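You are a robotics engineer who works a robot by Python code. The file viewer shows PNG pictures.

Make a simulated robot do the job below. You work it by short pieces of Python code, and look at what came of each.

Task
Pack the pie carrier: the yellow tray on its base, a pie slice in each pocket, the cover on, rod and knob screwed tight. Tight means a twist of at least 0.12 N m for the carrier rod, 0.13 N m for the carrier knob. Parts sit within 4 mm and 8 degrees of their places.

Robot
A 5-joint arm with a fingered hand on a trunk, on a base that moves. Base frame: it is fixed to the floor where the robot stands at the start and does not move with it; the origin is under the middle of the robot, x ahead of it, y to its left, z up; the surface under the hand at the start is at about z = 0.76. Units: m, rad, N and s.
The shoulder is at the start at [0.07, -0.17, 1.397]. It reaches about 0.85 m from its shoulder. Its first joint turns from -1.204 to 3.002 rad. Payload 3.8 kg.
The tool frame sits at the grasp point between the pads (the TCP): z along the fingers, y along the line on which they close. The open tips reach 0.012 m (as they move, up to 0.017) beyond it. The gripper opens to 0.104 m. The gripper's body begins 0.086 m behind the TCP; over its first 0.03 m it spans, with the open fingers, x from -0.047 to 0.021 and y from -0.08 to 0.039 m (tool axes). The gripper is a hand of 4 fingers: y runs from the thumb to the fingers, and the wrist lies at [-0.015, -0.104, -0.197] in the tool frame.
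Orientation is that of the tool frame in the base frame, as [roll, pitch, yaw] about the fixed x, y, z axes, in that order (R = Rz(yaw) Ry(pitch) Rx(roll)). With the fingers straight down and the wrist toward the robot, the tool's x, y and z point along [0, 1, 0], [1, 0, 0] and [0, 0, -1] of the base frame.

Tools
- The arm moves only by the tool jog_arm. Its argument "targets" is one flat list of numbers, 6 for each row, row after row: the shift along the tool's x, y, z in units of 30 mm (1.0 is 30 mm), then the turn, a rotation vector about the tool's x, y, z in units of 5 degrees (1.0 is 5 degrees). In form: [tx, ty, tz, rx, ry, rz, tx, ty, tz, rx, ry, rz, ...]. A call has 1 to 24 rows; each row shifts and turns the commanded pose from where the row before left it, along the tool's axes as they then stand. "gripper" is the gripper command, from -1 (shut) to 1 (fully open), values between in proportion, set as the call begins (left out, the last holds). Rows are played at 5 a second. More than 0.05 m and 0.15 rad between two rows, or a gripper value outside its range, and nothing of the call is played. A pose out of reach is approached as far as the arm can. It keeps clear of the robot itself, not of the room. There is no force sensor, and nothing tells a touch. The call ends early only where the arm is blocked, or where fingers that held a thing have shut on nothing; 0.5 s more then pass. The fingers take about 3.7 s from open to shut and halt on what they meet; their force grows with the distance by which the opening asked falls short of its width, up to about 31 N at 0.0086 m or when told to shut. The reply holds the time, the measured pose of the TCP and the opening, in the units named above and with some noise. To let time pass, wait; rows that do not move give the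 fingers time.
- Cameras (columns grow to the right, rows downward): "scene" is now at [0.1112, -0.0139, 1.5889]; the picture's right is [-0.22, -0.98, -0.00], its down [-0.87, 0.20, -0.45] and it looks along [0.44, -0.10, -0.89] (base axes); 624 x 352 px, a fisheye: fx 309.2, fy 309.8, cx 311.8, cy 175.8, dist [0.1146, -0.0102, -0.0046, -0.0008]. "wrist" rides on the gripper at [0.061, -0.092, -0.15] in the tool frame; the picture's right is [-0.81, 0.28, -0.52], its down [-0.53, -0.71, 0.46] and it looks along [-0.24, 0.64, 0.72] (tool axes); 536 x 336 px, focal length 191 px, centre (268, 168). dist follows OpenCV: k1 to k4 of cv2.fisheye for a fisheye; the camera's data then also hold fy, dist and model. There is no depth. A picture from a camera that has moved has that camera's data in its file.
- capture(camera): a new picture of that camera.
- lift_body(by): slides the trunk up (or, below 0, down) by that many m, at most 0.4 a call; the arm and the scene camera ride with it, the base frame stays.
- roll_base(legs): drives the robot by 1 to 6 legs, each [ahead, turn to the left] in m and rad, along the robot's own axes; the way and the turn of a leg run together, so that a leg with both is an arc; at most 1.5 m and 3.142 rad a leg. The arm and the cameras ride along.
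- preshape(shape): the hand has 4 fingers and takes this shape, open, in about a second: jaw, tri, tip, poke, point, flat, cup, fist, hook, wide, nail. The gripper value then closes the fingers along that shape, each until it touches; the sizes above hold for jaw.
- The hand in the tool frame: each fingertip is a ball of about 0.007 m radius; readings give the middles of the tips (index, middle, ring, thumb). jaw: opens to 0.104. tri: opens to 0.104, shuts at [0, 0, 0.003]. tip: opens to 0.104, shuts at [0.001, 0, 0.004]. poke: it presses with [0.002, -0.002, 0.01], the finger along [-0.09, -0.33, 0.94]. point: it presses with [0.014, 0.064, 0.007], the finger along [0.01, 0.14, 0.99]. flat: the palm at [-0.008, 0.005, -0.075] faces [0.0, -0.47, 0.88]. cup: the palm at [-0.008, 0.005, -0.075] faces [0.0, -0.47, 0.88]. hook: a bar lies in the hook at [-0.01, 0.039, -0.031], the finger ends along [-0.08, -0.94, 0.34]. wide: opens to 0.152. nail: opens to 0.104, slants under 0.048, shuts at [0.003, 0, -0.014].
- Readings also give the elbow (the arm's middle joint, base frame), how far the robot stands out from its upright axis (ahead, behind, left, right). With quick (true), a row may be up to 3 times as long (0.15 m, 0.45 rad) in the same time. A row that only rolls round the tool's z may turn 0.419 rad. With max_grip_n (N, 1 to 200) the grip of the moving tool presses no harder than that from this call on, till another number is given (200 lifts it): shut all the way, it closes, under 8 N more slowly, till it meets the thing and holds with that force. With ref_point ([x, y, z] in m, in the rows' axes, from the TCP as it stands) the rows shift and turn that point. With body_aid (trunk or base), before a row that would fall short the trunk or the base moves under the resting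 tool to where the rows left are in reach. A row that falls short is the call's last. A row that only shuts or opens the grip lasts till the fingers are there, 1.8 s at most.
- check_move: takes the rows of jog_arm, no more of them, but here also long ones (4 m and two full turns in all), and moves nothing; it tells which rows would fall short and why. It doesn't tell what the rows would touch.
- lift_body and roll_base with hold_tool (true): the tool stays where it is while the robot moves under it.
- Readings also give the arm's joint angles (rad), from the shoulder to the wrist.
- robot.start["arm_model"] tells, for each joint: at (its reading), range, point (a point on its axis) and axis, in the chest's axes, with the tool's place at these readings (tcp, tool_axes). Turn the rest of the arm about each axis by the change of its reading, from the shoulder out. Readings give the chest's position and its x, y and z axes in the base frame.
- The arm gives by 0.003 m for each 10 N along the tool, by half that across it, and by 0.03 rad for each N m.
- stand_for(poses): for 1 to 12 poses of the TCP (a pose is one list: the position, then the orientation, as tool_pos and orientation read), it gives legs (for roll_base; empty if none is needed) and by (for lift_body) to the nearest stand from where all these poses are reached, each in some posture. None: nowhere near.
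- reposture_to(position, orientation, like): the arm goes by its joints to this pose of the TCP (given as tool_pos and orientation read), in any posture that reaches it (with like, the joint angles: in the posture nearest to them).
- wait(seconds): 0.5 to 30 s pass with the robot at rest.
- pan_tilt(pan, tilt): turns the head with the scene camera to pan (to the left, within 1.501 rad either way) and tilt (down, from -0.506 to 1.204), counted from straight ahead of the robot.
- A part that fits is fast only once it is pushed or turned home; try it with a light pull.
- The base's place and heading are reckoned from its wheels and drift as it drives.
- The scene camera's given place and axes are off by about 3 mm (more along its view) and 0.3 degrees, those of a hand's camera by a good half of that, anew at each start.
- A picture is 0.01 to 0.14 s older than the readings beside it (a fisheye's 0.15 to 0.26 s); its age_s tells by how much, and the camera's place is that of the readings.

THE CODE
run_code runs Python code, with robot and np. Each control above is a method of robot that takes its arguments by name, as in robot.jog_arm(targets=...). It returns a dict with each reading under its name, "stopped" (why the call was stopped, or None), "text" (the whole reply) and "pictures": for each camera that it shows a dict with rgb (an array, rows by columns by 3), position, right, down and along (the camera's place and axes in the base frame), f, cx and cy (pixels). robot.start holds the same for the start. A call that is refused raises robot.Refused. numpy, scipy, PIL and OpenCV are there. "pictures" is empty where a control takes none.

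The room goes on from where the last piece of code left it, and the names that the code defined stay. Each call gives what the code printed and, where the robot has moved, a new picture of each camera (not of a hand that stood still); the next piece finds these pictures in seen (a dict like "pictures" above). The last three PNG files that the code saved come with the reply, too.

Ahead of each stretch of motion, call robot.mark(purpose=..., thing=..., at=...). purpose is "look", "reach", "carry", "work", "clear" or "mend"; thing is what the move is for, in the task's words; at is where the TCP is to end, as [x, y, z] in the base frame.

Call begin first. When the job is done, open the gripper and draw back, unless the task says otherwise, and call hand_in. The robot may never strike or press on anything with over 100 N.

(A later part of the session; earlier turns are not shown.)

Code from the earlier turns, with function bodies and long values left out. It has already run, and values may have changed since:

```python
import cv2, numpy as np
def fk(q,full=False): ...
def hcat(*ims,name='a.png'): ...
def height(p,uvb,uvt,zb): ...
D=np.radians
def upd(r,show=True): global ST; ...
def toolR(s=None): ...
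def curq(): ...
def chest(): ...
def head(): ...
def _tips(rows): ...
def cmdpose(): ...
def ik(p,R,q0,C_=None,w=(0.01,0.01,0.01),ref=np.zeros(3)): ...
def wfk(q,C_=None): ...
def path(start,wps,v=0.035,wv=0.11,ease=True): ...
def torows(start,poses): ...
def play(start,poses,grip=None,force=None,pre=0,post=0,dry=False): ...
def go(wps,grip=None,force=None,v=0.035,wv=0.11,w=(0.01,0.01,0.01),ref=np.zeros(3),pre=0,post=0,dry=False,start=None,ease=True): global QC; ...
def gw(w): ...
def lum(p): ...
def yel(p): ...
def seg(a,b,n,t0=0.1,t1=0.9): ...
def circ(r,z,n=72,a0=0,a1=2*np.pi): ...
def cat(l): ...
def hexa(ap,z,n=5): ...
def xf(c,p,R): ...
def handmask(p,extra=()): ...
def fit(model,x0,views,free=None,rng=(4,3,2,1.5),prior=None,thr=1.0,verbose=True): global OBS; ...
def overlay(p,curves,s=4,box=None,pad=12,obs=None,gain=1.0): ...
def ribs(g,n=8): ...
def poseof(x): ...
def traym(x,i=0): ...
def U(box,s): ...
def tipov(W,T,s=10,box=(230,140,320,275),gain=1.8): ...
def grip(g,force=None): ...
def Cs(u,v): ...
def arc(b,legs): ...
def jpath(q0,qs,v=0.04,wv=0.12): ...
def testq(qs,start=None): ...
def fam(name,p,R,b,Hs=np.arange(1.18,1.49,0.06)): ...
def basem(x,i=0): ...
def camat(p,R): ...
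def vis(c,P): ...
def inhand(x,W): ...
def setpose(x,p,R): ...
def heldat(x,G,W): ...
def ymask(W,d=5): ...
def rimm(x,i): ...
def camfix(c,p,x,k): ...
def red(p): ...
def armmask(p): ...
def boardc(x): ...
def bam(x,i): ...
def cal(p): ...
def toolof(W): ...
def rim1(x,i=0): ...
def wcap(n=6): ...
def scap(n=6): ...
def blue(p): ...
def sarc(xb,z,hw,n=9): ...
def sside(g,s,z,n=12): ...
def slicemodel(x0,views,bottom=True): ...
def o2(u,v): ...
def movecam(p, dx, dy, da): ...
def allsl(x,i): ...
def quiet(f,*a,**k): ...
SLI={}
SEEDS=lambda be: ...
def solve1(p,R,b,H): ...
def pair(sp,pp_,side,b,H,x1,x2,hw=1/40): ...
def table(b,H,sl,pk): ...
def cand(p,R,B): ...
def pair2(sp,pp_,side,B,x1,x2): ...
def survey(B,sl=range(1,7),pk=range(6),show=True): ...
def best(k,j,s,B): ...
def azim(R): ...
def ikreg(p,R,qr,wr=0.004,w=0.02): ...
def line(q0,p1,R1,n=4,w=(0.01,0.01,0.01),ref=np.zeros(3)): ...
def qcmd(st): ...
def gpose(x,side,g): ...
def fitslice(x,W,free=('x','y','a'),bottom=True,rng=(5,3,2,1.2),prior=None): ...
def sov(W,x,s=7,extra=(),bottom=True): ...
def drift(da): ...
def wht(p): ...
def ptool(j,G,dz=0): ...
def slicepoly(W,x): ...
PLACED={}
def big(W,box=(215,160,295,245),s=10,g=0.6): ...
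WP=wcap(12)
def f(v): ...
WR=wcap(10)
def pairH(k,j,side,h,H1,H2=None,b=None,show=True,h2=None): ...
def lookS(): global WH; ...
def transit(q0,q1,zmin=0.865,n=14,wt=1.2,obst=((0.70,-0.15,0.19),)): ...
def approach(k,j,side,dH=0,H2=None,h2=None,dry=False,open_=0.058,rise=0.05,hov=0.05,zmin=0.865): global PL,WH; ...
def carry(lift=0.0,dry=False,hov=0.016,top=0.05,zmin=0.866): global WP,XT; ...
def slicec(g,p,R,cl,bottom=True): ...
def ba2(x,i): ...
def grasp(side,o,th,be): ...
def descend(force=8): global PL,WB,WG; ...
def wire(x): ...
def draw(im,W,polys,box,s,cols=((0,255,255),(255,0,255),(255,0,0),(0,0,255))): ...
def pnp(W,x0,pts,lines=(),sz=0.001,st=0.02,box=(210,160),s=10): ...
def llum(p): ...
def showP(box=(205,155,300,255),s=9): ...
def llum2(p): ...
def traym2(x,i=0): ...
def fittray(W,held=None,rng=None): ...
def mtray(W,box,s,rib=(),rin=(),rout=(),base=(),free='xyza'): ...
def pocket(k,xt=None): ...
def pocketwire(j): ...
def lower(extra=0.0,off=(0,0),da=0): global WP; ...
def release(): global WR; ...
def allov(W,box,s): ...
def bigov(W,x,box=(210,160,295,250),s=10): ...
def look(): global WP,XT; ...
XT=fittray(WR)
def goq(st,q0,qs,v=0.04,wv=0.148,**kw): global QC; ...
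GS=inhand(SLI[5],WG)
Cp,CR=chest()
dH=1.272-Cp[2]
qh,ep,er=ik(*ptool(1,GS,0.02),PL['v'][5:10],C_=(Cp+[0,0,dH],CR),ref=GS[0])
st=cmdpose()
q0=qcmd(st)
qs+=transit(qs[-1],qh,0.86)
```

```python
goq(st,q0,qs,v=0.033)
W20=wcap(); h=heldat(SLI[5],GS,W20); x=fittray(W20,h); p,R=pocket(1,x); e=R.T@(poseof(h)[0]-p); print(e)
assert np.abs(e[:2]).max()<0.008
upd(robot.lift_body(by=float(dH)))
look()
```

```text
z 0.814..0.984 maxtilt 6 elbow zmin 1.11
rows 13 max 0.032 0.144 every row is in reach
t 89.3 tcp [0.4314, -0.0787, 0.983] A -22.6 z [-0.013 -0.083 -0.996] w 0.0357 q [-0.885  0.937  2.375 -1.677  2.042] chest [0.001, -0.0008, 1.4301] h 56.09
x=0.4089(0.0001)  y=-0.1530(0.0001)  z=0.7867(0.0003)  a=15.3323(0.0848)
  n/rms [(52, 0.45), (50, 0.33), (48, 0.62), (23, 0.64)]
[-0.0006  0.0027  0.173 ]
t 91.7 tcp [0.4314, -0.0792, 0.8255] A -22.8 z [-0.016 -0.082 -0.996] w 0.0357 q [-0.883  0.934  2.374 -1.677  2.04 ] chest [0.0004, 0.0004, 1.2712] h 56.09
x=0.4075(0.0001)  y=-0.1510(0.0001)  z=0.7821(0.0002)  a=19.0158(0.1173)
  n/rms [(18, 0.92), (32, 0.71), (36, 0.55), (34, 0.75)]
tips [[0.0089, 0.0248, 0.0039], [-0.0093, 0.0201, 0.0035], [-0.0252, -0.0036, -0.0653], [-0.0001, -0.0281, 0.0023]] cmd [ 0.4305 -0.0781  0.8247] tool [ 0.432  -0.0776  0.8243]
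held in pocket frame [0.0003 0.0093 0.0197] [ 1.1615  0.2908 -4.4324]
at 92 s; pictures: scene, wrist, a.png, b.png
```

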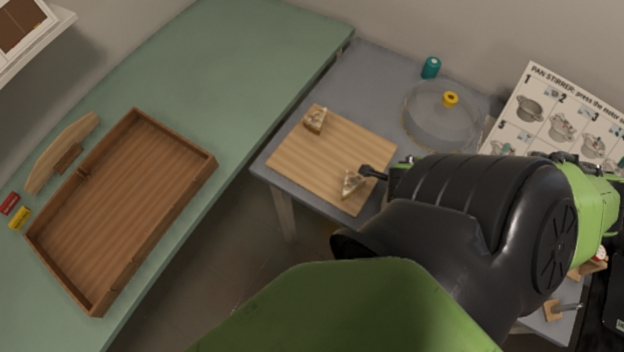

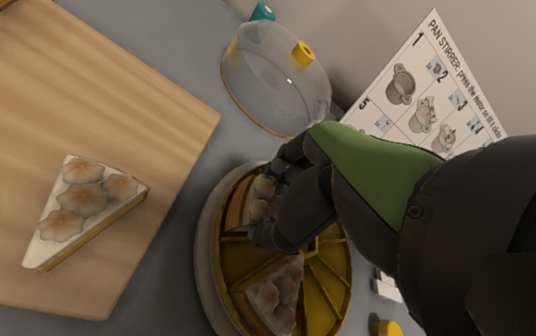

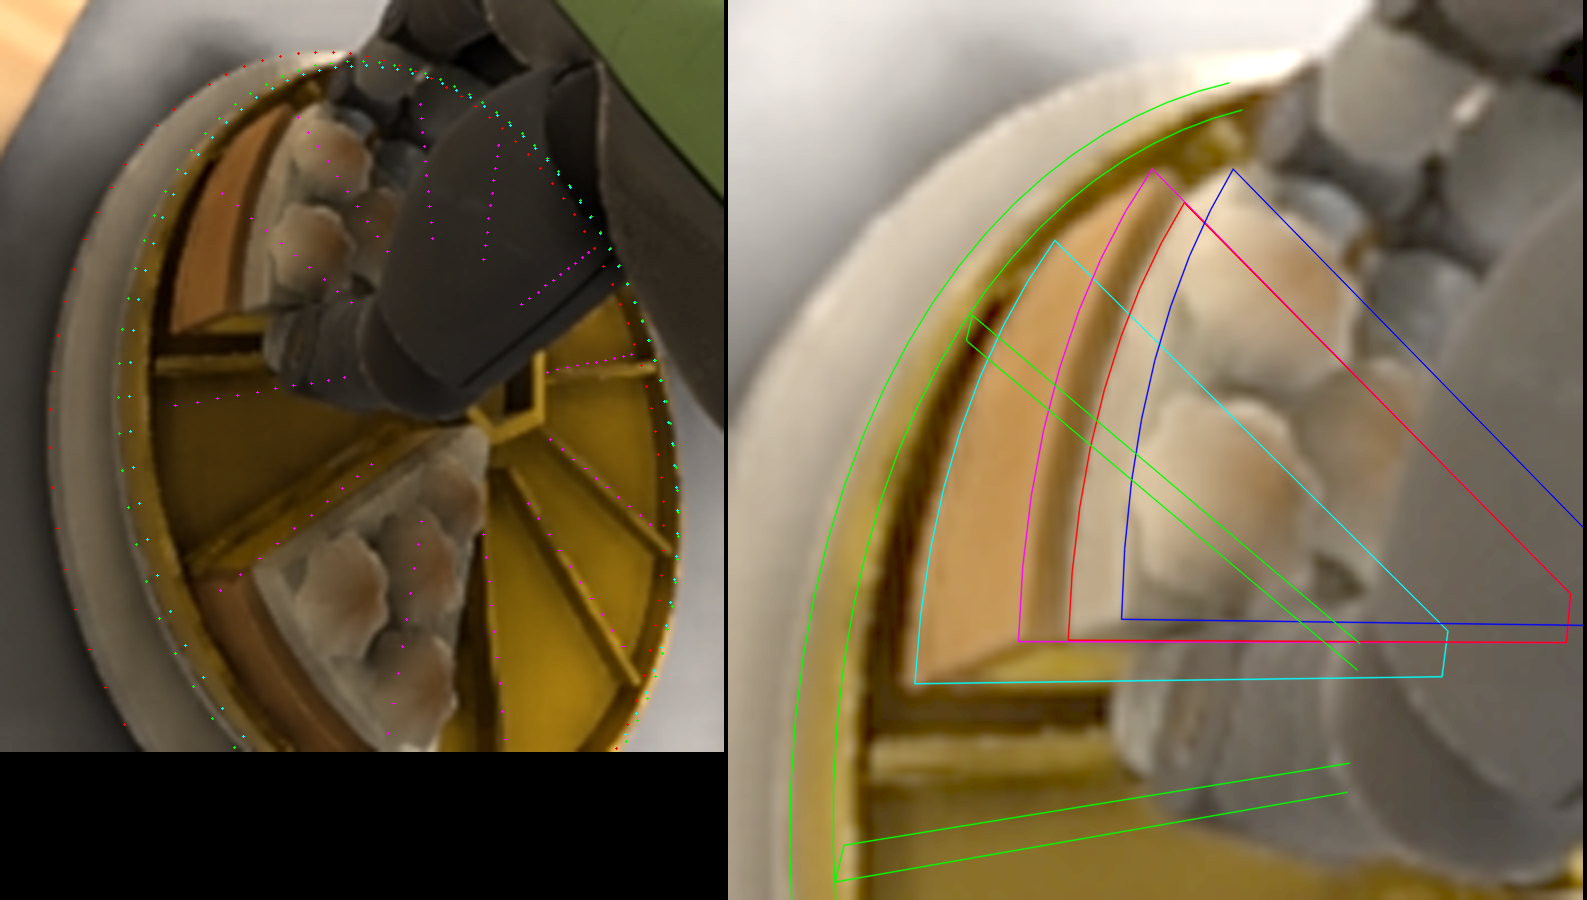

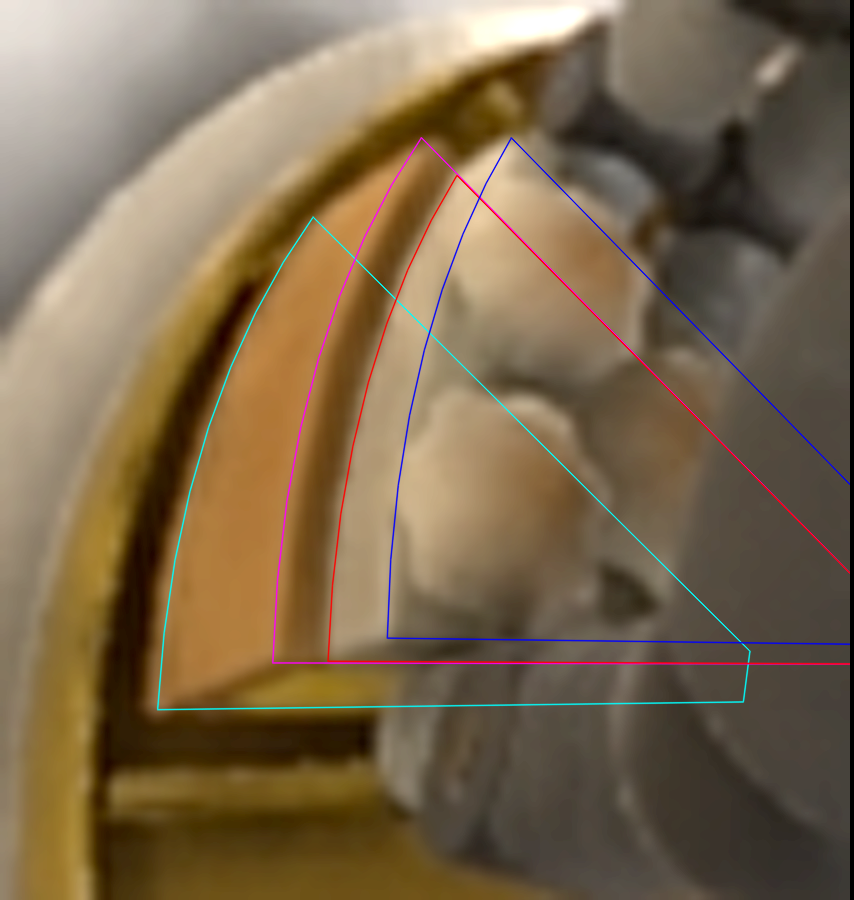

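```python
def traym2(x,i=0):
    p,R=poseof(x)
    return [(*xf(circ(x['rr'],x['hr'],90),p,R),'ridge',llum2),(*xf(ribs(x,14),p,R),'ridge',llum2),(*xf(circ(0.1203,-0.0112,90),p,R),'in',llum),(*xf(circ(0.1087,x['hr']-0.001,90),p,R),'in',yel)]
def fittray(W,held=None,rng=None):
    Wm=dict(W,mask=handmask(W,[slicepoly(W,x) for x in list(PLACED.values())+([held] if held else [])])); res=[]
    for dx in (-0.004,0,0.004):
        for dy in (-0.004,0,0.004):
            try: x=fit(traym2,dict(XT,x=XT['x']+dx,y=XT['y']+dy,z=0.7835,a=14.7,rx=0,ry=0),[Wm],free=list('xy'),rng=(5,3,2,1),verbose=False)
            except Exception: continue
            res.append((sum(o[2].sum() for o in OBS),x))
    x=max(res,key=lambda r:r[0])[1]
    return fit(traym2,x,[Wm],free=list('xyza'),rng=(3,2,1.5))
XT=fittray(WP,heldat(SLI[5],GS,WP)); showP()
```

```text
x=0.4100(0.0001)  y=-0.1529(0.0001)  z=0.7844(0.0002)  a=14.7292(0.0726)
  n/rms [(43, 0.39), (49, 0.31), (21, 0.77), (5, 0.81)]
held in pocket frame [-0.0014  0.0009  0.0174] [ 1.1496  0.334  -0.146 ]
at 92 s; pictures: a.png
```

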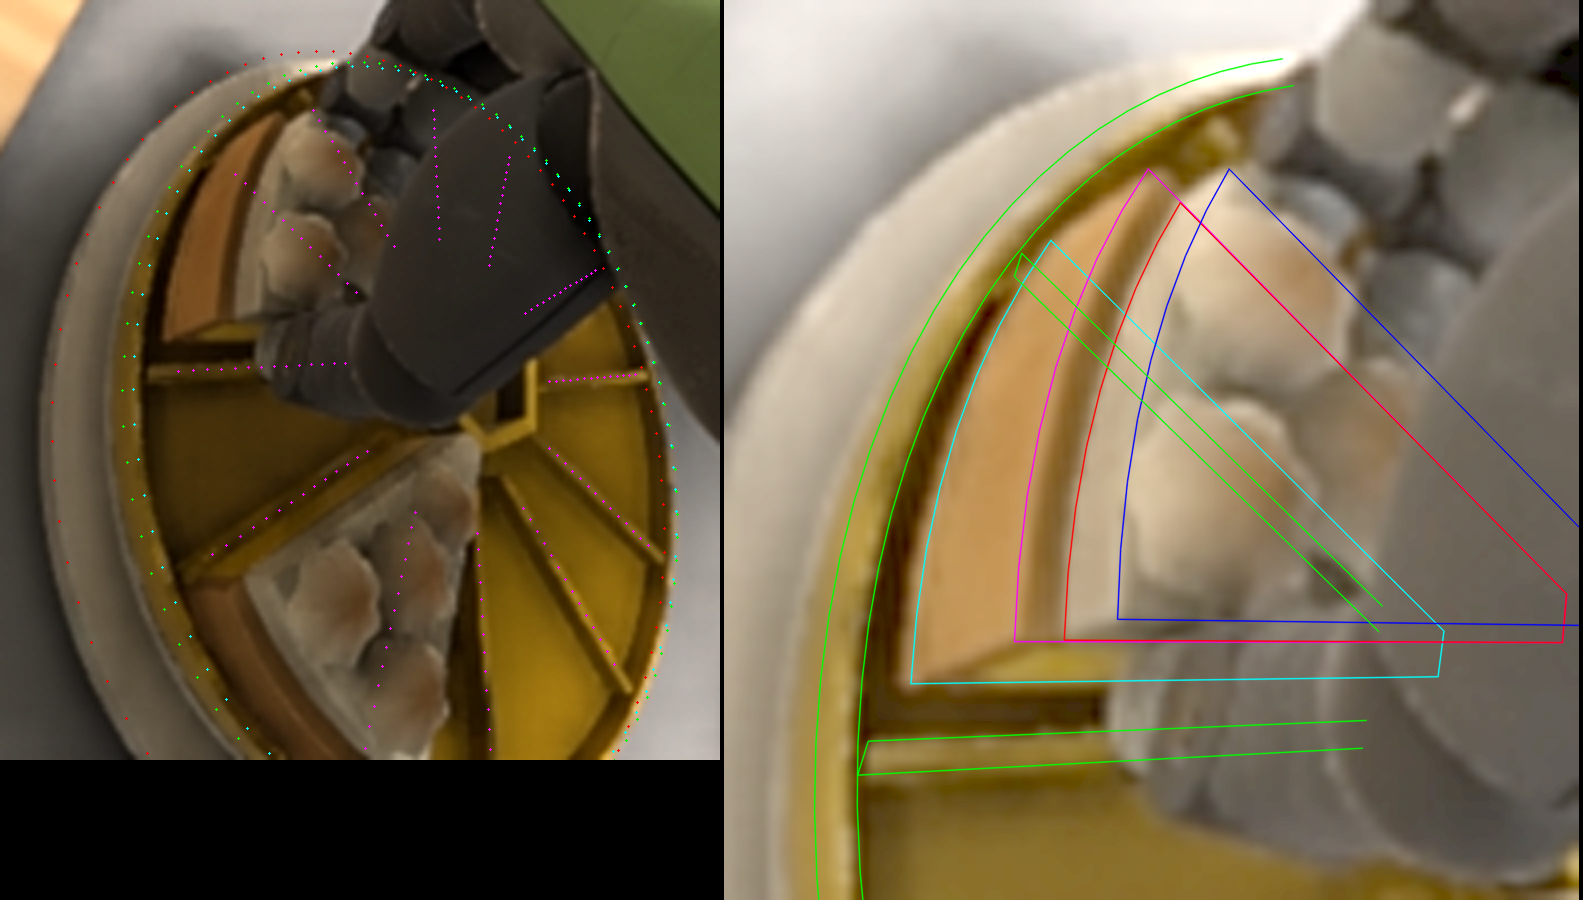

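```python
lower(extra=0.0003,off=(-0.0005,0))
```

```text
line end err mm [-0.  0. -0.] deg [-0.1 -0.5  0. ]
  line end err mm [ 0. -0.  0.] deg [ 0.1  0.6 -0. ]
  z 0.806..0.822 maxtilt 6 elbow zmin 1.11
rows 5 max 0.005 0.009 every row is in reach
t 93.0 tcp [0.4316, -0.0801, 0.8069] A -22.6 z [-0.046 -0.083 -0.996] w 0.0356 q [-0.86   0.885  2.316 -1.627  1.984] chest [0.0004, 0.0005, 1.2713] h 56.09
cmd [ 0.4306 -0.0794  0.8066] tool [ 0.4309 -0.0791  0.8069] [[0.0089, 0.0248, 0.0039], [-0.0086, 0.0209, 0.0035], [-0.0252, -0.0036, -0.0653], [-0.0001, -0.0281, 0.0023]]
held in pocket frame [ 0.0005 -0.0004  0.0001] [-0.3971 -0.0235  0.0979]
at 93 s; pictures: scene, wrist, a.png, b.png
```

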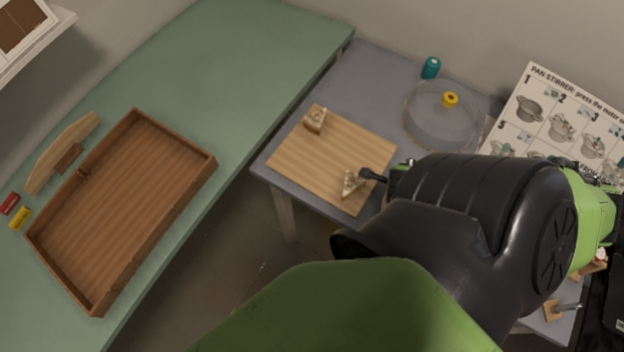

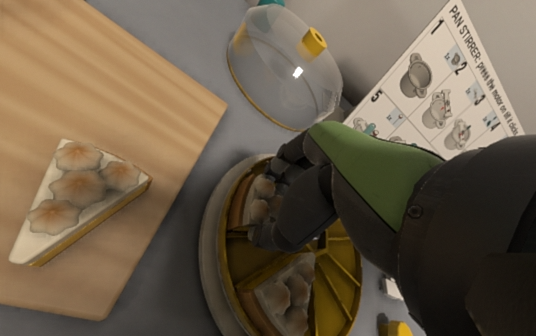

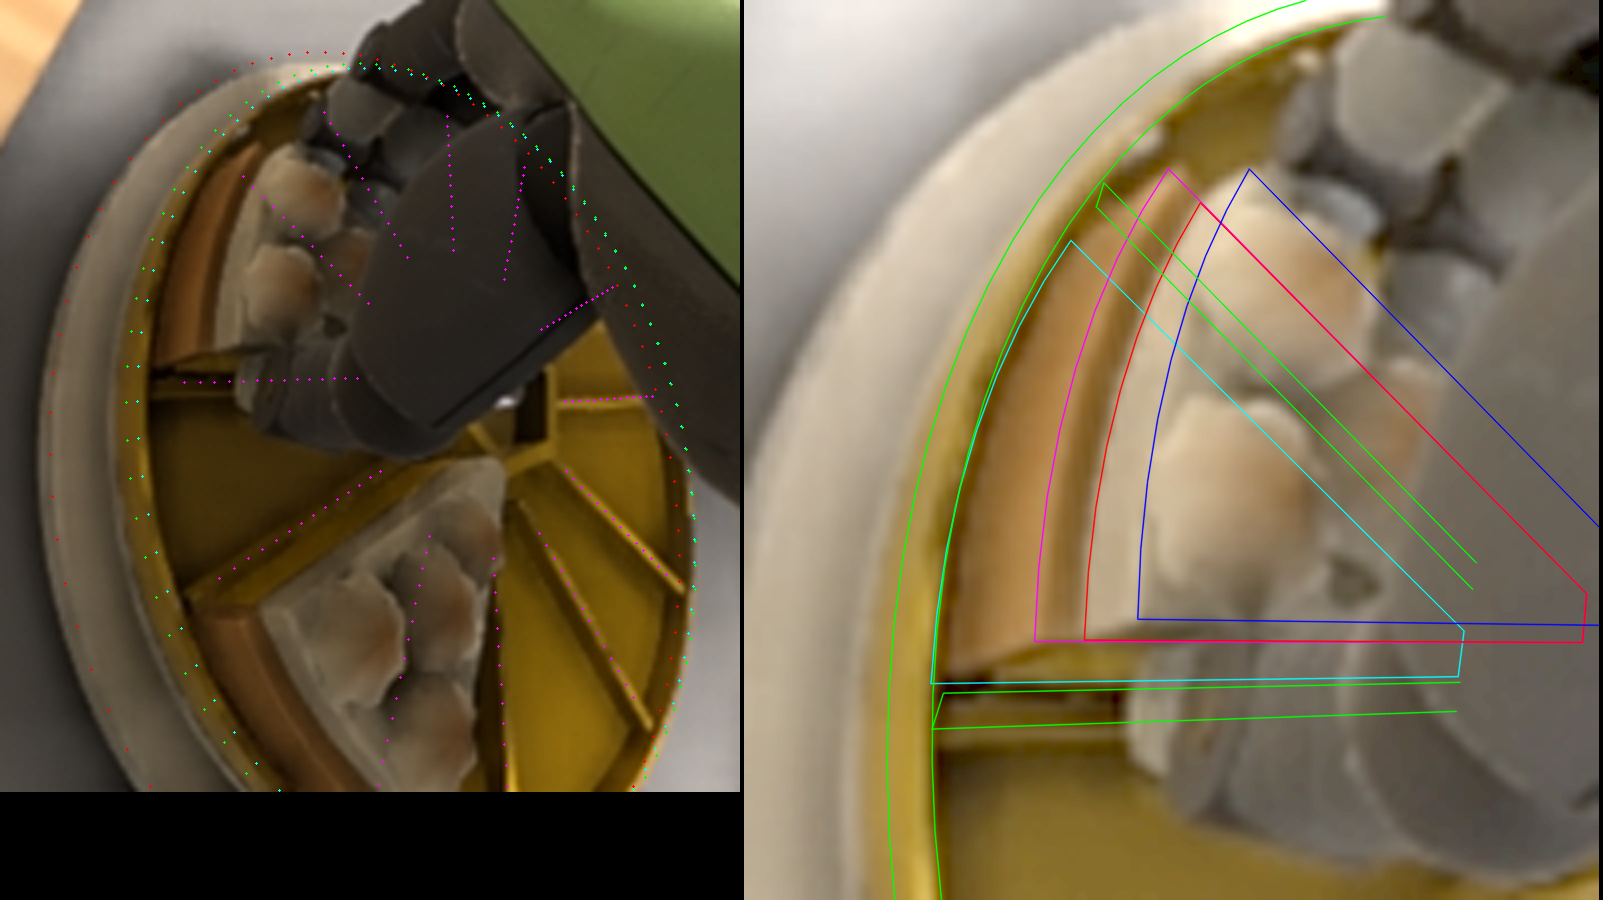

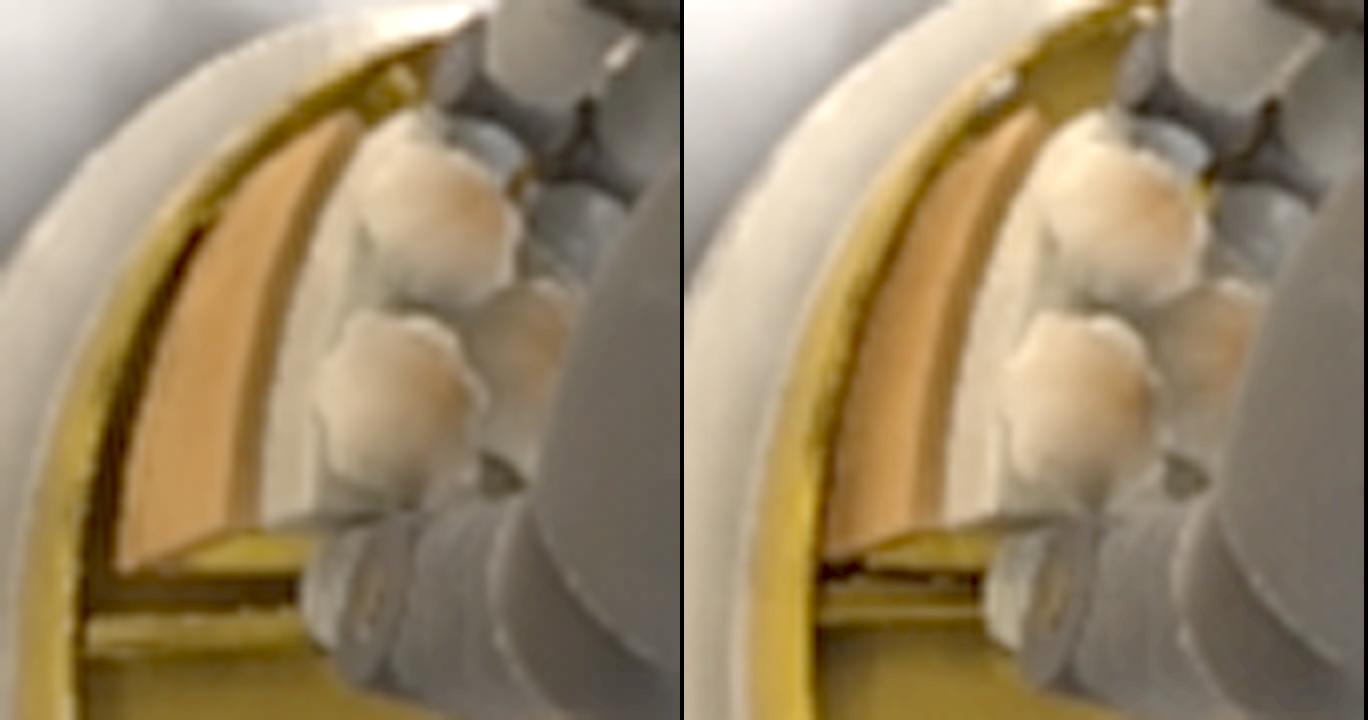

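```python
release()
SLI[6]=fitslice(SLI[6],WR)
upd(robot.lift_body(by=0.074))
W21=wcap(10); XT=fittray(W21)
def checkall(W):
    for j in PLACED:
        try:
            x=fitslice(setpose({},*pocket(j)),W,bottom=False,rng=(3,2,1.5)); p,R=pocket(j); print('   ->',j,R.T@(poseof(x)[0]-p),round(x['a']-setpose({},p,R)['a'],1))
        except Exception as e: print(j,'not seen')
checkall(W21); hcat(allov(W21,(170,170,350,336),6),name='c.png')
S21=scap()
XT.update(x=0.410,y=-0.1525,z=0.783)
for h in (63,64.5,66): pairH(1,3,-1,D(h),chest()[0][2]); pairH(6,4,-1,D(h),chest()[0][2],h2=D(20)); pairH(6,4,-1,D(h),chest()[0][2],h2=D(28))
robot.mark(purpose='reach',thing='pie slice',at=[0.58,0.183,0.80])
upd(robot.roll_base(legs=[[0,float(D(65)-head())]]))
approach(1,3,-1,rise=0,hov=0.04,zmin=0.862,dry=True)
```

```text
t 94.2 tcp [0.4318, -0.0792, 0.8067] A -22.6 z [-0.048 -0.082 -0.996] w 0.0514 q [-0.86   0.885  2.314 -1.627  1.983] chest [0.0006, 0.0004, 1.2712] h 56.09
[[0.0088, 0.0323, 0.004], [-0.0084, 0.0329, 0.0037], [-0.0249, -0.0073, -0.0573], [0.0002, -0.034, 0.0029]]
x=0.4236(0.0001)  y=0.0475(0.0001)  a=163.9462(0.1181)
t 95.6 tcp [0.4301, -0.0806, 0.881] A -22.8 z [-0.044 -0.082 -0.996] w 0.0518 q [-0.86   0.885  2.32  -1.632  1.986] chest [-0.0003, 0.0002, 1.3446] h 56.09
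x=0.4087(0.0001)  y=-0.1525(0.0001)  z=0.7858(0.0002)  a=15.8168(0.1010)
  n/rms [(44, 0.66), (46, 0.3), (38, 0.86), (20, 0.78)]
x=0.3567(0.0002)  y=-0.0983(0.0002)  a=-46.8192(0.3933)
   -> 2 [-0.0008  0.0025  0.    ] -2.6
x=0.4796(0.0002)  y=-0.1322(0.0002)  a=-165.4063(0.6468)
   -> 0 [ 0.0005 -0.0002  0.    ] -1.2
x=0.4620(0.0000)  y=-0.2043(0.0000)  a=135.8168(0.0000)
   -> 5 [0. 0. 0.] 0.0
x=0.4297(0.0001)  y=-0.0804(0.0001)  a=-105.2912(0.3439)
   -> 1 [-0.0007  0.0027  0.    ] -1.1
S1 P3 -1 h63.0 63.0 H1.345 1.345 cost 0.82 res 0.7 [ 0.64  0.39  0.56 -1.81  2.68] [-1.04  0.56  2.1  -1.6   2.77] [ 2.9  2.6 -0.1]
S6 P4 -1 h63.0 20.0 H1.345 1.345 cost 52.30 res 5.4 [-0.84  0.76  1.99 -0.56  0.53] [-0.48  0.53  2.   -1.24  0.9 ] [-3.  -9.7  5.2]
S6 P4 -1 h63.0 28.0 H1.345 1.345 cost 27.67 res 3.5 [-0.78  0.69  2.03 -0.73  0.38] [-0.56  0.62  2.01 -1.35  1.04] [ -3.  -15.9   8. ]
S1 P3 -1 h64.5 64.5 H1.345 1.345 cost 0.40 res 0.5 [ 0.66  0.41  0.49 -1.8   2.67] [-1.04  0.55  2.1  -1.62  2.77] [ 3.1  2.1 -1.7]
S6 P4 -1 h64.5 20.0 H1.345 1.345 cost 34.77 res 3.9 [-0.91  0.86  1.94 -0.39  0.72] [-0.54  0.57  2.01 -1.11  1.01] [-3.  -4.   2.8]
S6 P4 -1 h64.5 28.0 H1.345 1.345 cost 21.76 res 2.8 [-0.82  0.73  2.02 -0.7   0.46] [-0.57  0.63  2.02 -1.34  1.06] [ -3.  -14.8   8. ]
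S1 P3 -1 h66.0 66.0 H1.345 1.345 cost 1.12 res 0.8 [ 0.66  0.43  0.47 -1.8   2.64] [-1.04  0.54  2.09 -1.65  2.75] [ 4.9  0.9 -3.2]
S6 P4 -1 h66.0 20.0 H1.345 1.345 cost 19.33 res 3.0 [-0.95  0.91  1.91 -0.31  0.84] [-0.57  0.59  2.01 -1.05  1.06] [-3.  -1.   2.4]
S6 P4 -1 h66.0 28.0 H1.345 1.345 cost 16.38 res 2.3 [-0.86  0.79  2.01 -0.65  0.57] [-0.59  0.64  2.02 -1.3   1.1 ] [ -3.  -12.8   7.5]
t 96.8 tcp [0.4371, -0.0108, 0.8795] A -13.7 z [-0.031 -0.089 -0.996] w 0.0518 q [-0.859  0.883  2.32  -1.632  1.983] chest [0.0002, -0.0003, 1.3441] h 65.06
S1 P3 -1 h65.1 65.1 H1.344 1.344 cost 0.36 res 0.4 [ 0.67  0.41  0.47 -1.8   2.66] [-1.04  0.54  2.1  -1.64  2.77] [ 3.3  1.7 -2.3]
  z 0.839..0.877 maxtilt 6 elbow zmin 1.07
    [ 0.451 -0.001  0.877] A -17 tilt 5 [-0.78  0.84  2.27 -1.67  1.97]
    [0.478 0.02  0.871] A -25 tilt 4 [-0.62  0.78  2.17 -1.74  1.95]
    [0.504 0.04  0.866] A -32 tilt 4 [-0.46  0.72  2.06 -1.82  1.95]
    [0.528 0.06  0.863] A -40 tilt 4 [-0.31  0.68  1.93 -1.88  1.95]
    [0.551 0.079 0.862] A -48 tilt 4 [-0.17  0.65  1.8  -1.93  1.98]
    [0.572 0.098 0.862] A -55 tilt 3 [-0.03  0.62  1.65 -1.96  2.01]
    [0.592 0.117 0.862] A -63 tilt 2 [ 0.1   0.6   1.5  -1.97  2.06]
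    [0.609 0.134 0.862] A -71 tilt 1 [ 0.22  0.58  1.34 -1.97  2.12]
    [0.62  0.149 0.861] A -78 tilt 1 [ 0.34  0.56  1.18 -1.97  2.2 ]
    [0.625 0.162 0.861] A -86 tilt 1 [ 0.45  0.54  1.03 -1.97  2.28]
    [0.624 0.172 0.861] A -94 tilt 1 [ 0.55  0.52  0.87 -1.97  2.37]
    [0.615 0.181 0.859] A -101 tilt 1 [ 0.64  0.49  0.72 -1.97  2.48]
    [0.588 0.183 0.844] A -108 tilt 5 [ 0.68  0.45  0.59 -1.98  2.6 ]
    [0.578 0.183 0.839] A -110 tilt 6 [ 0.69  0.44  0.56 -1.98  2.64]
rows 14 max 0.035 0.135 every row is in reach
at 97 s; pictures: scene, wrist, b.png, c.png
```

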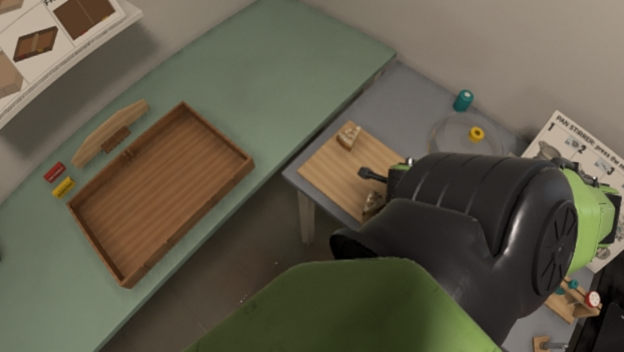

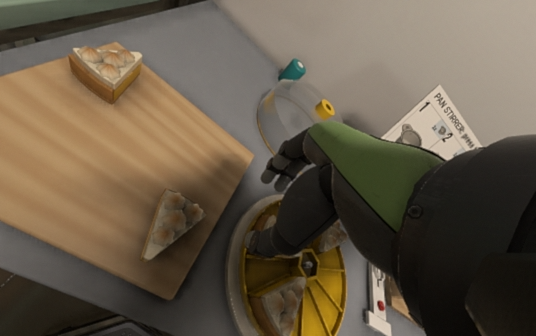

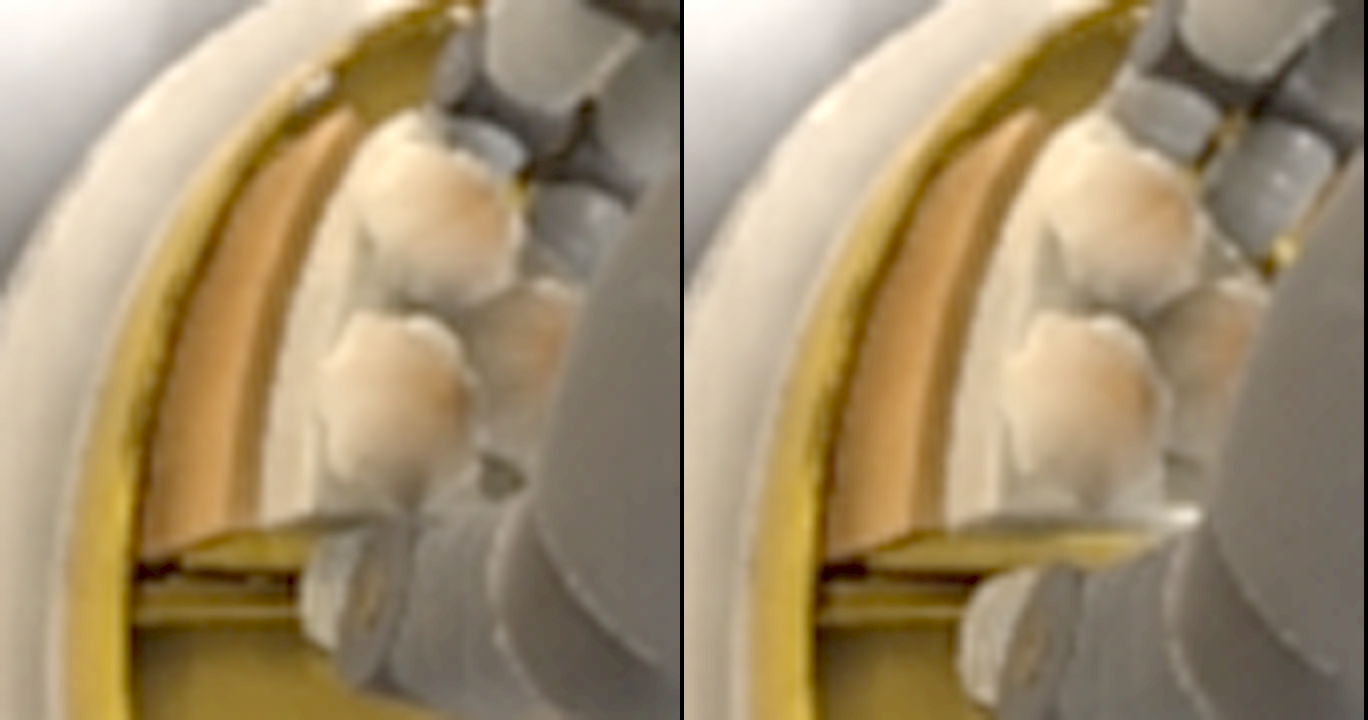

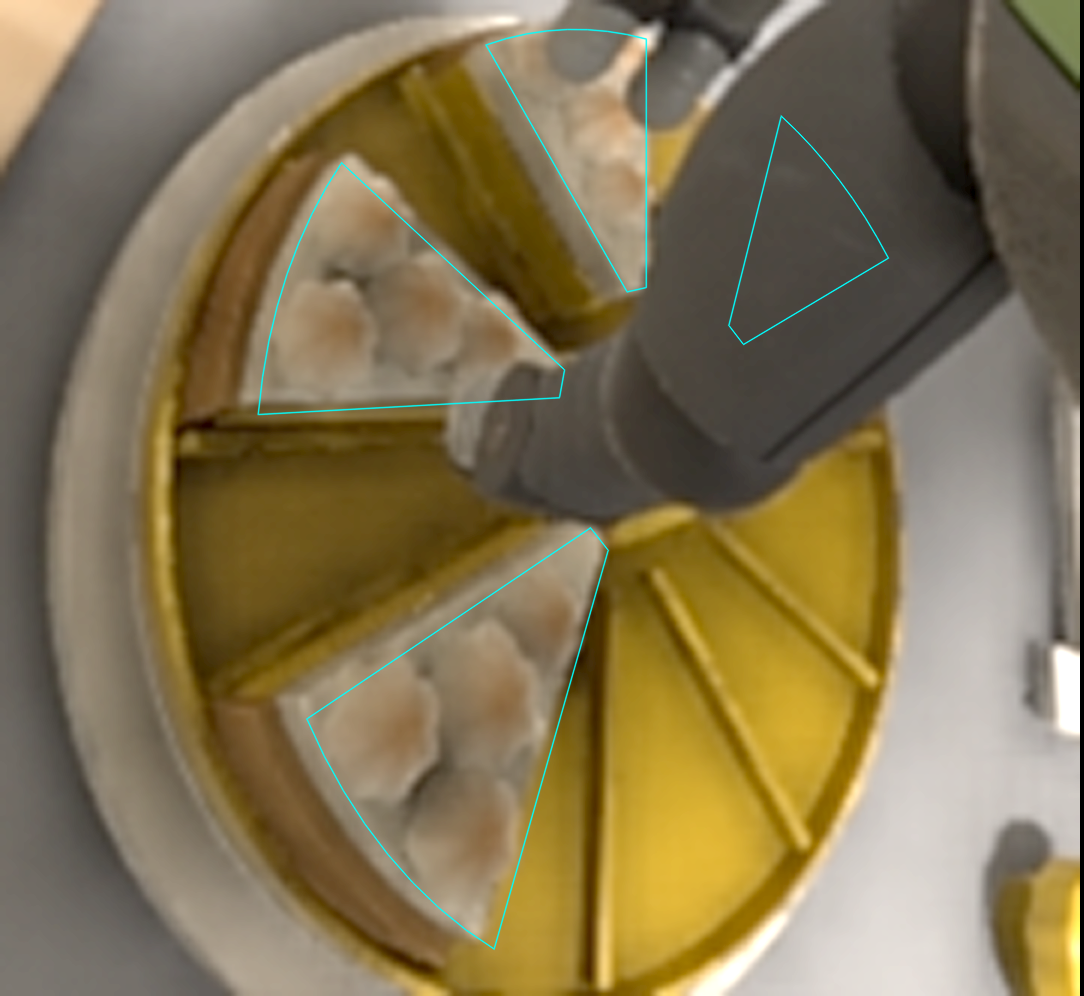

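```python
W22=wcap(); S22=scap()
approach(1,3,-1,rise=0,hov=0.04,zmin=0.862)
hcat(sov(WH,SLI[1]),bigov(WH,SLI[1],(190,160,290,260),8))
```

```text
S1 P3 -1 h65.1 65.1 H1.344 1.344 cost 0.36 res 0.4 [ 0.67  0.41  0.47 -1.8   2.66] [-1.04  0.54  2.1  -1.64  2.77] [ 3.3  1.7 -2.3]
  z 0.839..0.877 maxtilt 6 elbow zmin 1.07
rows 14 max 0.035 0.135 every row is in reach
t 100.0 tcp [0.5787, 0.1812, 0.8403] A -109.6 z [-0.037 -0.098 -0.995] w 0.057 q [ 0.684  0.436  0.565 -1.984  2.639] chest [0.0002, -0.0005, 1.3442] h 65.02
x=0.5805(0.0001)  y=0.1845(0.0001)  a=-21.3454(0.3719)
moved by -5.265675672161407e-05 0.0020417064172622568 0.18078366268369805
x=0.5767(0.0004)  y=0.1780(0.0006)  z=0.7599(0.0013)  a=-21.0941(0.3121)
at 100 s; pictures: scene, wrist, a.png
```

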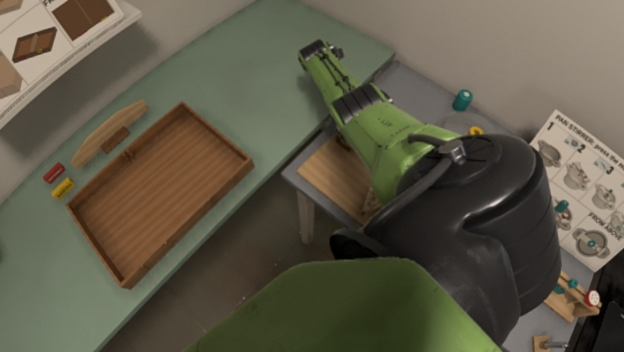

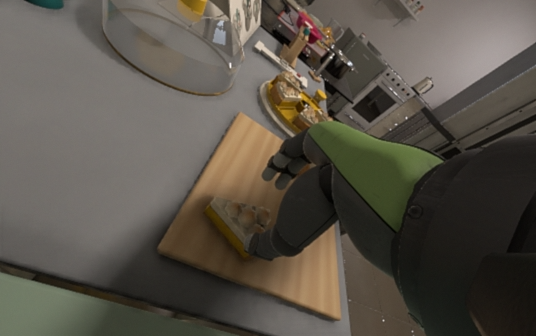

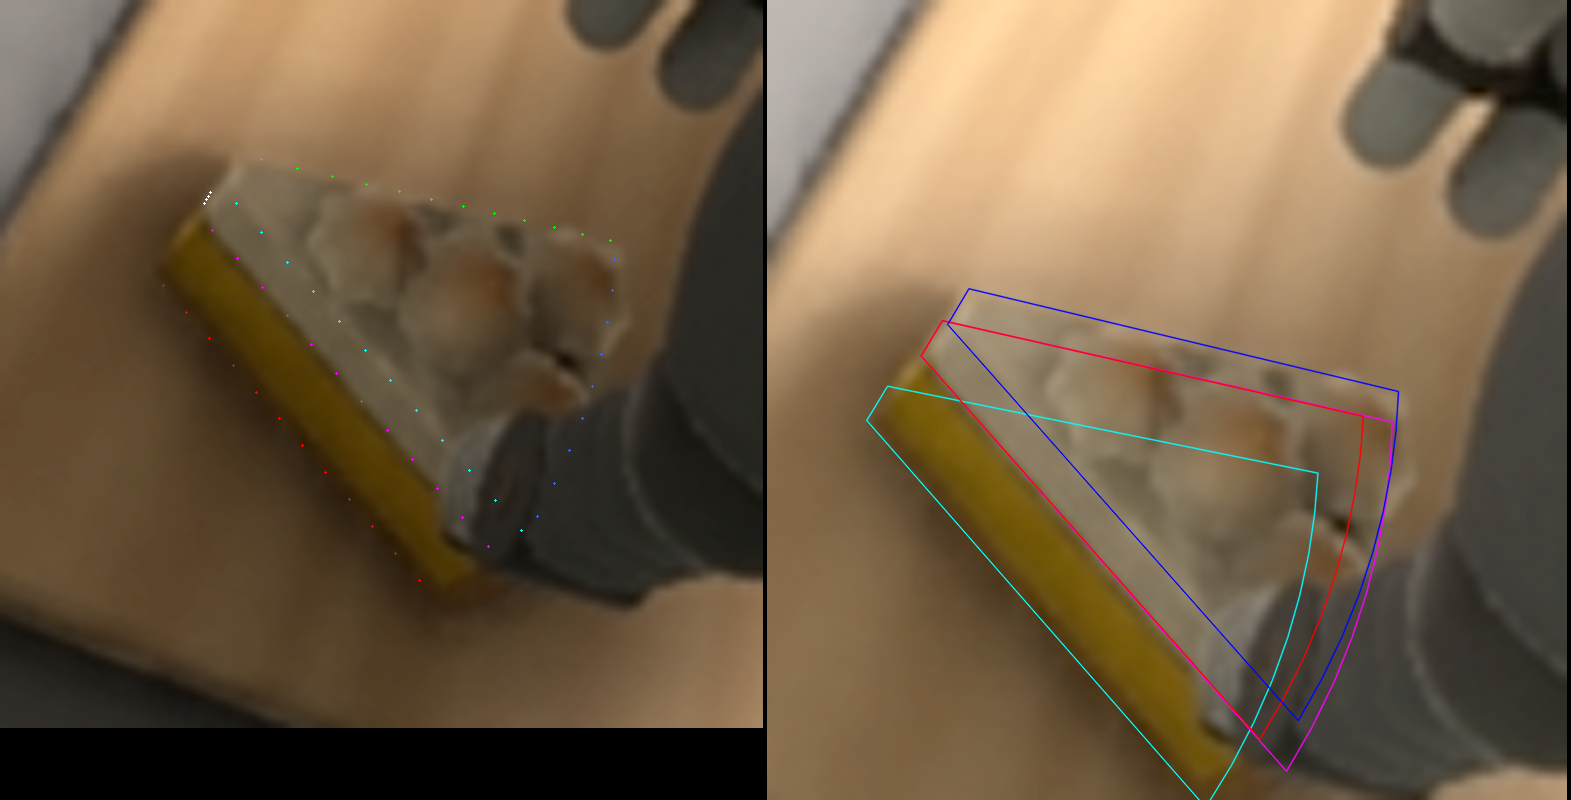

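```python
descend()
GS=inhand(SLI[1],WG); print(GS[0])
carry(lift=0.03,zmin=0.872,top=0.055,dry=True)
```

```text
S1 P3 -1 h65.0 65.0 H1.344 1.344 cost 0.56 res 0.6 [ 0.67  0.41  0.47 -1.79  2.68] [-1.04  0.54  2.1  -1.63  2.78] [ 2.8  2.1 -2.1]
cmd-meas [-0.0017  0.0001 -0.0006]
  line end err mm [ 0.  0. -0.] deg [-1.4 -0.2  0.5]
  line end err mm [-0. -0.  0.] deg [ 0.3 -0.  -0. ]
  z 0.799..0.832 maxtilt 5 elbow zmin 1.11
rows 4 max 0.014 0.041 every row is in reach
t 101.8 tcp [0.5762, 0.1846, 0.7989] A -108.2 z [ 0.027 -0.046 -0.999] w 0.057 q [ 0.654  0.41   0.506 -1.813  2.679] chest [0.0001, -0.0004, 1.3442] h 65.02
aim [0.5781 0.1845 0.7988] at [0.5773 0.1842 0.7996]
x=0.5786(0.0001)  y=0.1842(0.0002)  a=-22.1962(0.4418)
t 103.5 tcp [0.5767, 0.1848, 0.7995] A -108.4 z [ 0.026 -0.044 -0.999] w 0.0378 q [ 0.654  0.408  0.504 -1.813  2.679] chest [0.0002, -0.0004, 1.3442] h 65.02
[[0.0082, 0.0218, 0.0041], [-0.009, 0.0291, 0.0041], [-0.0247, -0.0072, -0.0603], [0.0, -0.028, 0.0031]]
x=0.5780(0.0001)  y=0.1848(0.0002)  a=-20.7415(0.4051)
[-0.0002 -0.0012  0.0261]
  line end err mm [ 0.  0. -0.] deg [-1.8 -0.3  0.6]
  line end err mm [-0.  0. -0.] deg [-0.3 -1.3  0.7]
  z 0.813..0.872 maxtilt 10 elbow zmin 1.07
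    [0.577 0.185 0.813] A -108 tilt 4 [ 0.64  0.42  0.58 -1.88  2.68]
    [0.59  0.185 0.836] A -106 tilt 4 [ 0.58  0.44  0.76 -1.97  2.64]
    [0.615 0.184 0.856] A -100 tilt 6 [ 0.53  0.49  0.91 -1.97  2.56]
    [0.628 0.176 0.868] A -93 tilt 9 [ 0.44  0.52  1.07 -1.97  2.47]
    [0.625 0.158 0.871] A -85 tilt 10 [ 0.32  0.56  1.25 -1.97  2.39]
    [0.613 0.136 0.871] A -77 tilt 10 [ 0.18  0.59  1.42 -1.97  2.32]
    [0.595 0.11  0.872] A -70 tilt 10 [ 0.04  0.62  1.59 -1.97  2.28]
    [0.574 0.086 0.872] A -65 tilt 10 [-0.1   0.65  1.73 -1.97  2.27]
    [0.553 0.062 0.872] A -61 tilt 10 [-0.22  0.67  1.84 -1.97  2.28]
    [0.532 0.039 0.871] A -59 tilt 10 [-0.33  0.69  1.94 -1.97  2.31]
    [0.51  0.016 0.871] A -57 tilt 10 [-0.44  0.7   2.02 -1.97  2.35]
    [ 0.488 -0.007  0.871] A -56 tilt 10 [-0.54  0.71  2.1  -1.97  2.4 ]
    [ 0.466 -0.03   0.872] A -56 tilt 10 [-0.63  0.71  2.16 -1.97  2.45]
    [ 0.444 -0.053  0.872] A -57 tilt 9 [-0.73  0.71  2.21 -1.96  2.52]
    [ 0.422 -0.077  0.872] A -59 tilt 9 [-0.82  0.71  2.25 -1.94  2.59]
    [ 0.401 -0.1    0.871] A -61 tilt 8 [-0.9   0.7   2.28 -1.92  2.66]
    [ 0.38  -0.124  0.871] A -63 tilt 8 [-0.99  0.68  2.3  -1.9   2.73]
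    [ 0.359 -0.147  0.869] A -67 tilt 8 [-1.06  0.66  2.31 -1.86  2.8 ]
    [ 0.338 -0.17   0.862] A -71 tilt 7 [-1.12  0.62  2.29 -1.81  2.86]
    [ 0.337 -0.173  0.832] A -71 tilt 5 [-1.09  0.58  2.19 -1.7   2.83]
    [ 0.337 -0.173  0.822] A -71 tilt 4 [-1.08  0.57  2.16 -1.66  2.82]
rows 21 max 0.032 0.142 every row is in reach
at 103 s; pictures: scene, wrist, a.png
```

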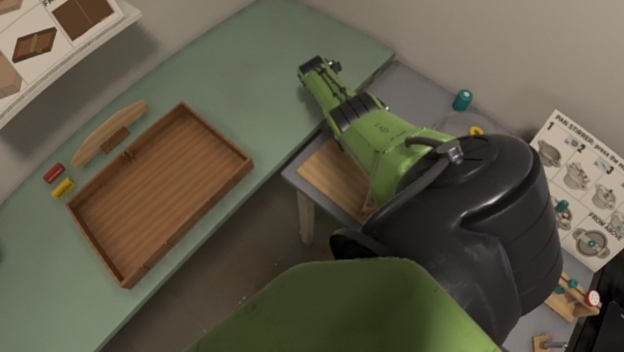

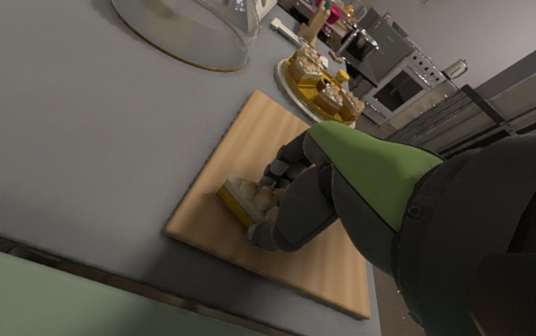

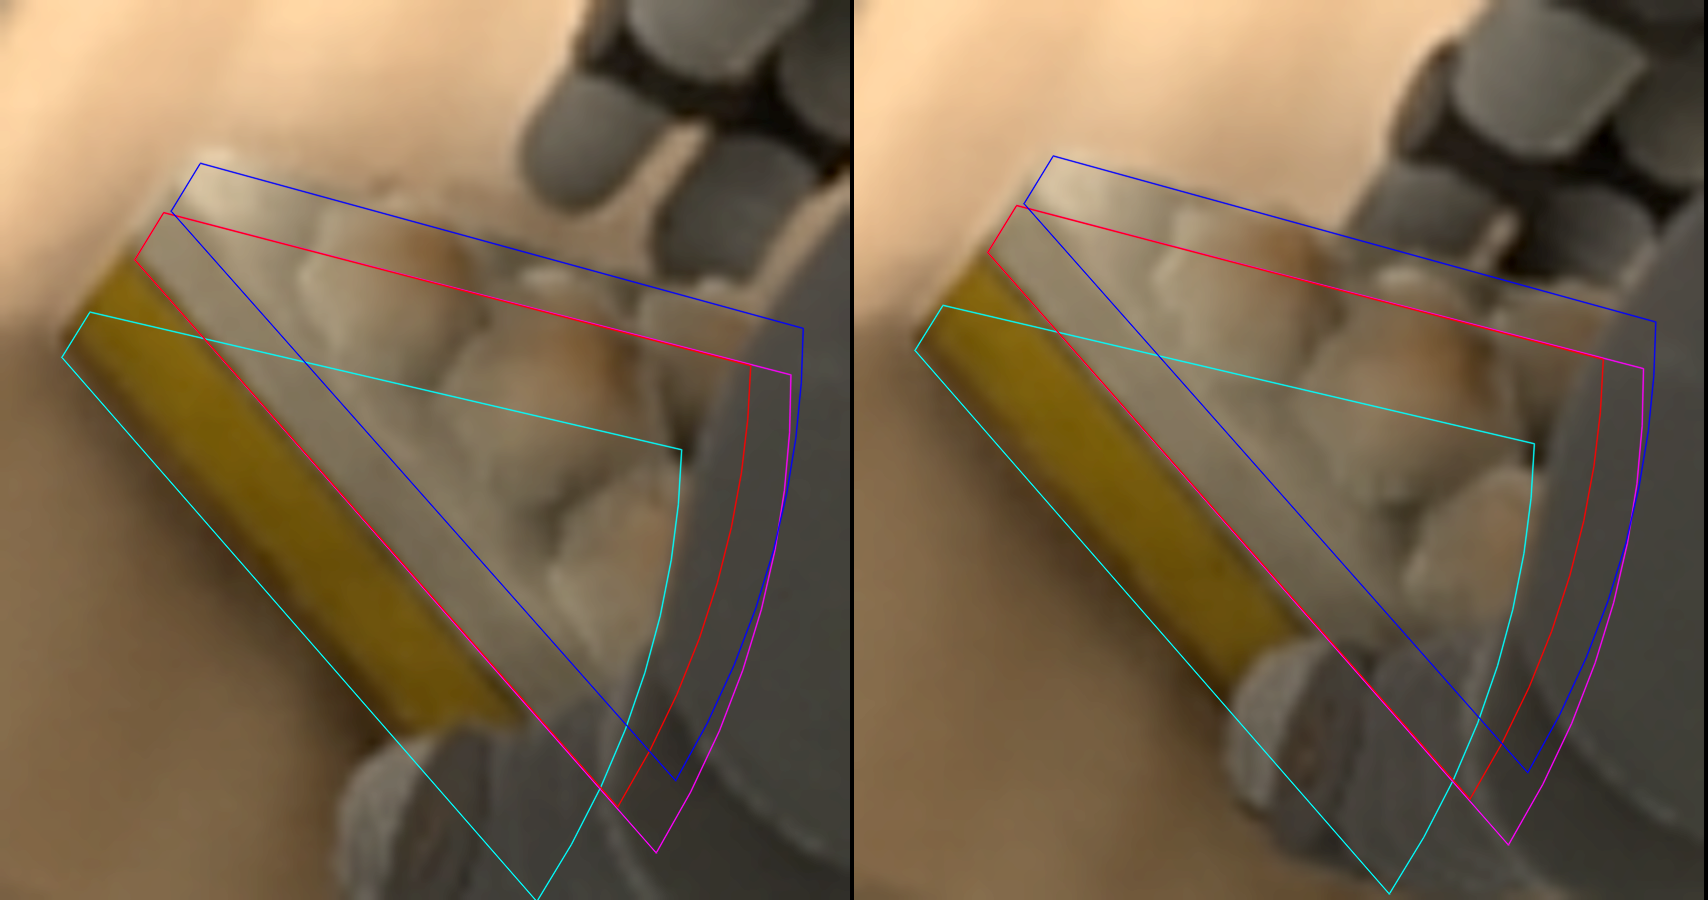

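```python
carry(lift=0.03,zmin=0.873,top=0.055)
h=heldat(SLI[1],GS,WP); f_=fitslice(h,WP,rng=(3,2,1.5)); print(h)
```

```text
line end err mm [ 0.  0. -0.] deg [-1.8 -0.3  0.6]
  line end err mm [-0.  0. -0.] deg [-0.3 -1.3  0.7]
  z 0.813..0.873 maxtilt 10 elbow zmin 1.07
rows 21 max 0.032 0.143 every row is in reach
t 108.2 tcp [0.3375, -0.1742, 0.8223] A -71.4 z [ 0.069 -0.027 -0.997] w 0.0376 q [-1.082  0.567  2.159 -1.663  2.826] chest [-0.0001, -0.0006, 1.3442] h 65.02
x=0.4085(0.0001)  y=-0.1532(0.0001)  z=0.7830(0.0001)  a=14.8696(0.0447)
  n/rms [(33, 0.85), (51, 0.26), (20, 0.74), (25, 1.03)]
tips [[0.0094, 0.0225, 0.004], [-0.0089, 0.0275, 0.0043], [-0.0249, -0.0046, -0.0659], [0.0, -0.028, 0.0031]] cmd [ 0.3371 -0.1733  0.8225] tool [ 0.3366 -0.1741  0.8219]
held in pocket frame [ 0.0008 -0.0017  0.0154] [-0.7891 -1.1042  1.4414]
x=0.3392(0.0001)  y=-0.1732(0.0001)  a=15.8101(0.3743)
{'x': np.float64(0.3378736950644185), 'y': np.float64(-0.17371759801019343), 'z': np.float64(0.79577809480406), 'a': np.float64(16.311102879876618), 'rx': np.float64(-0.008085445675497458), 'ry': np.float64(-0.022263762535950637)}
at 108 s; pictures: scene, wrist, b.png
```

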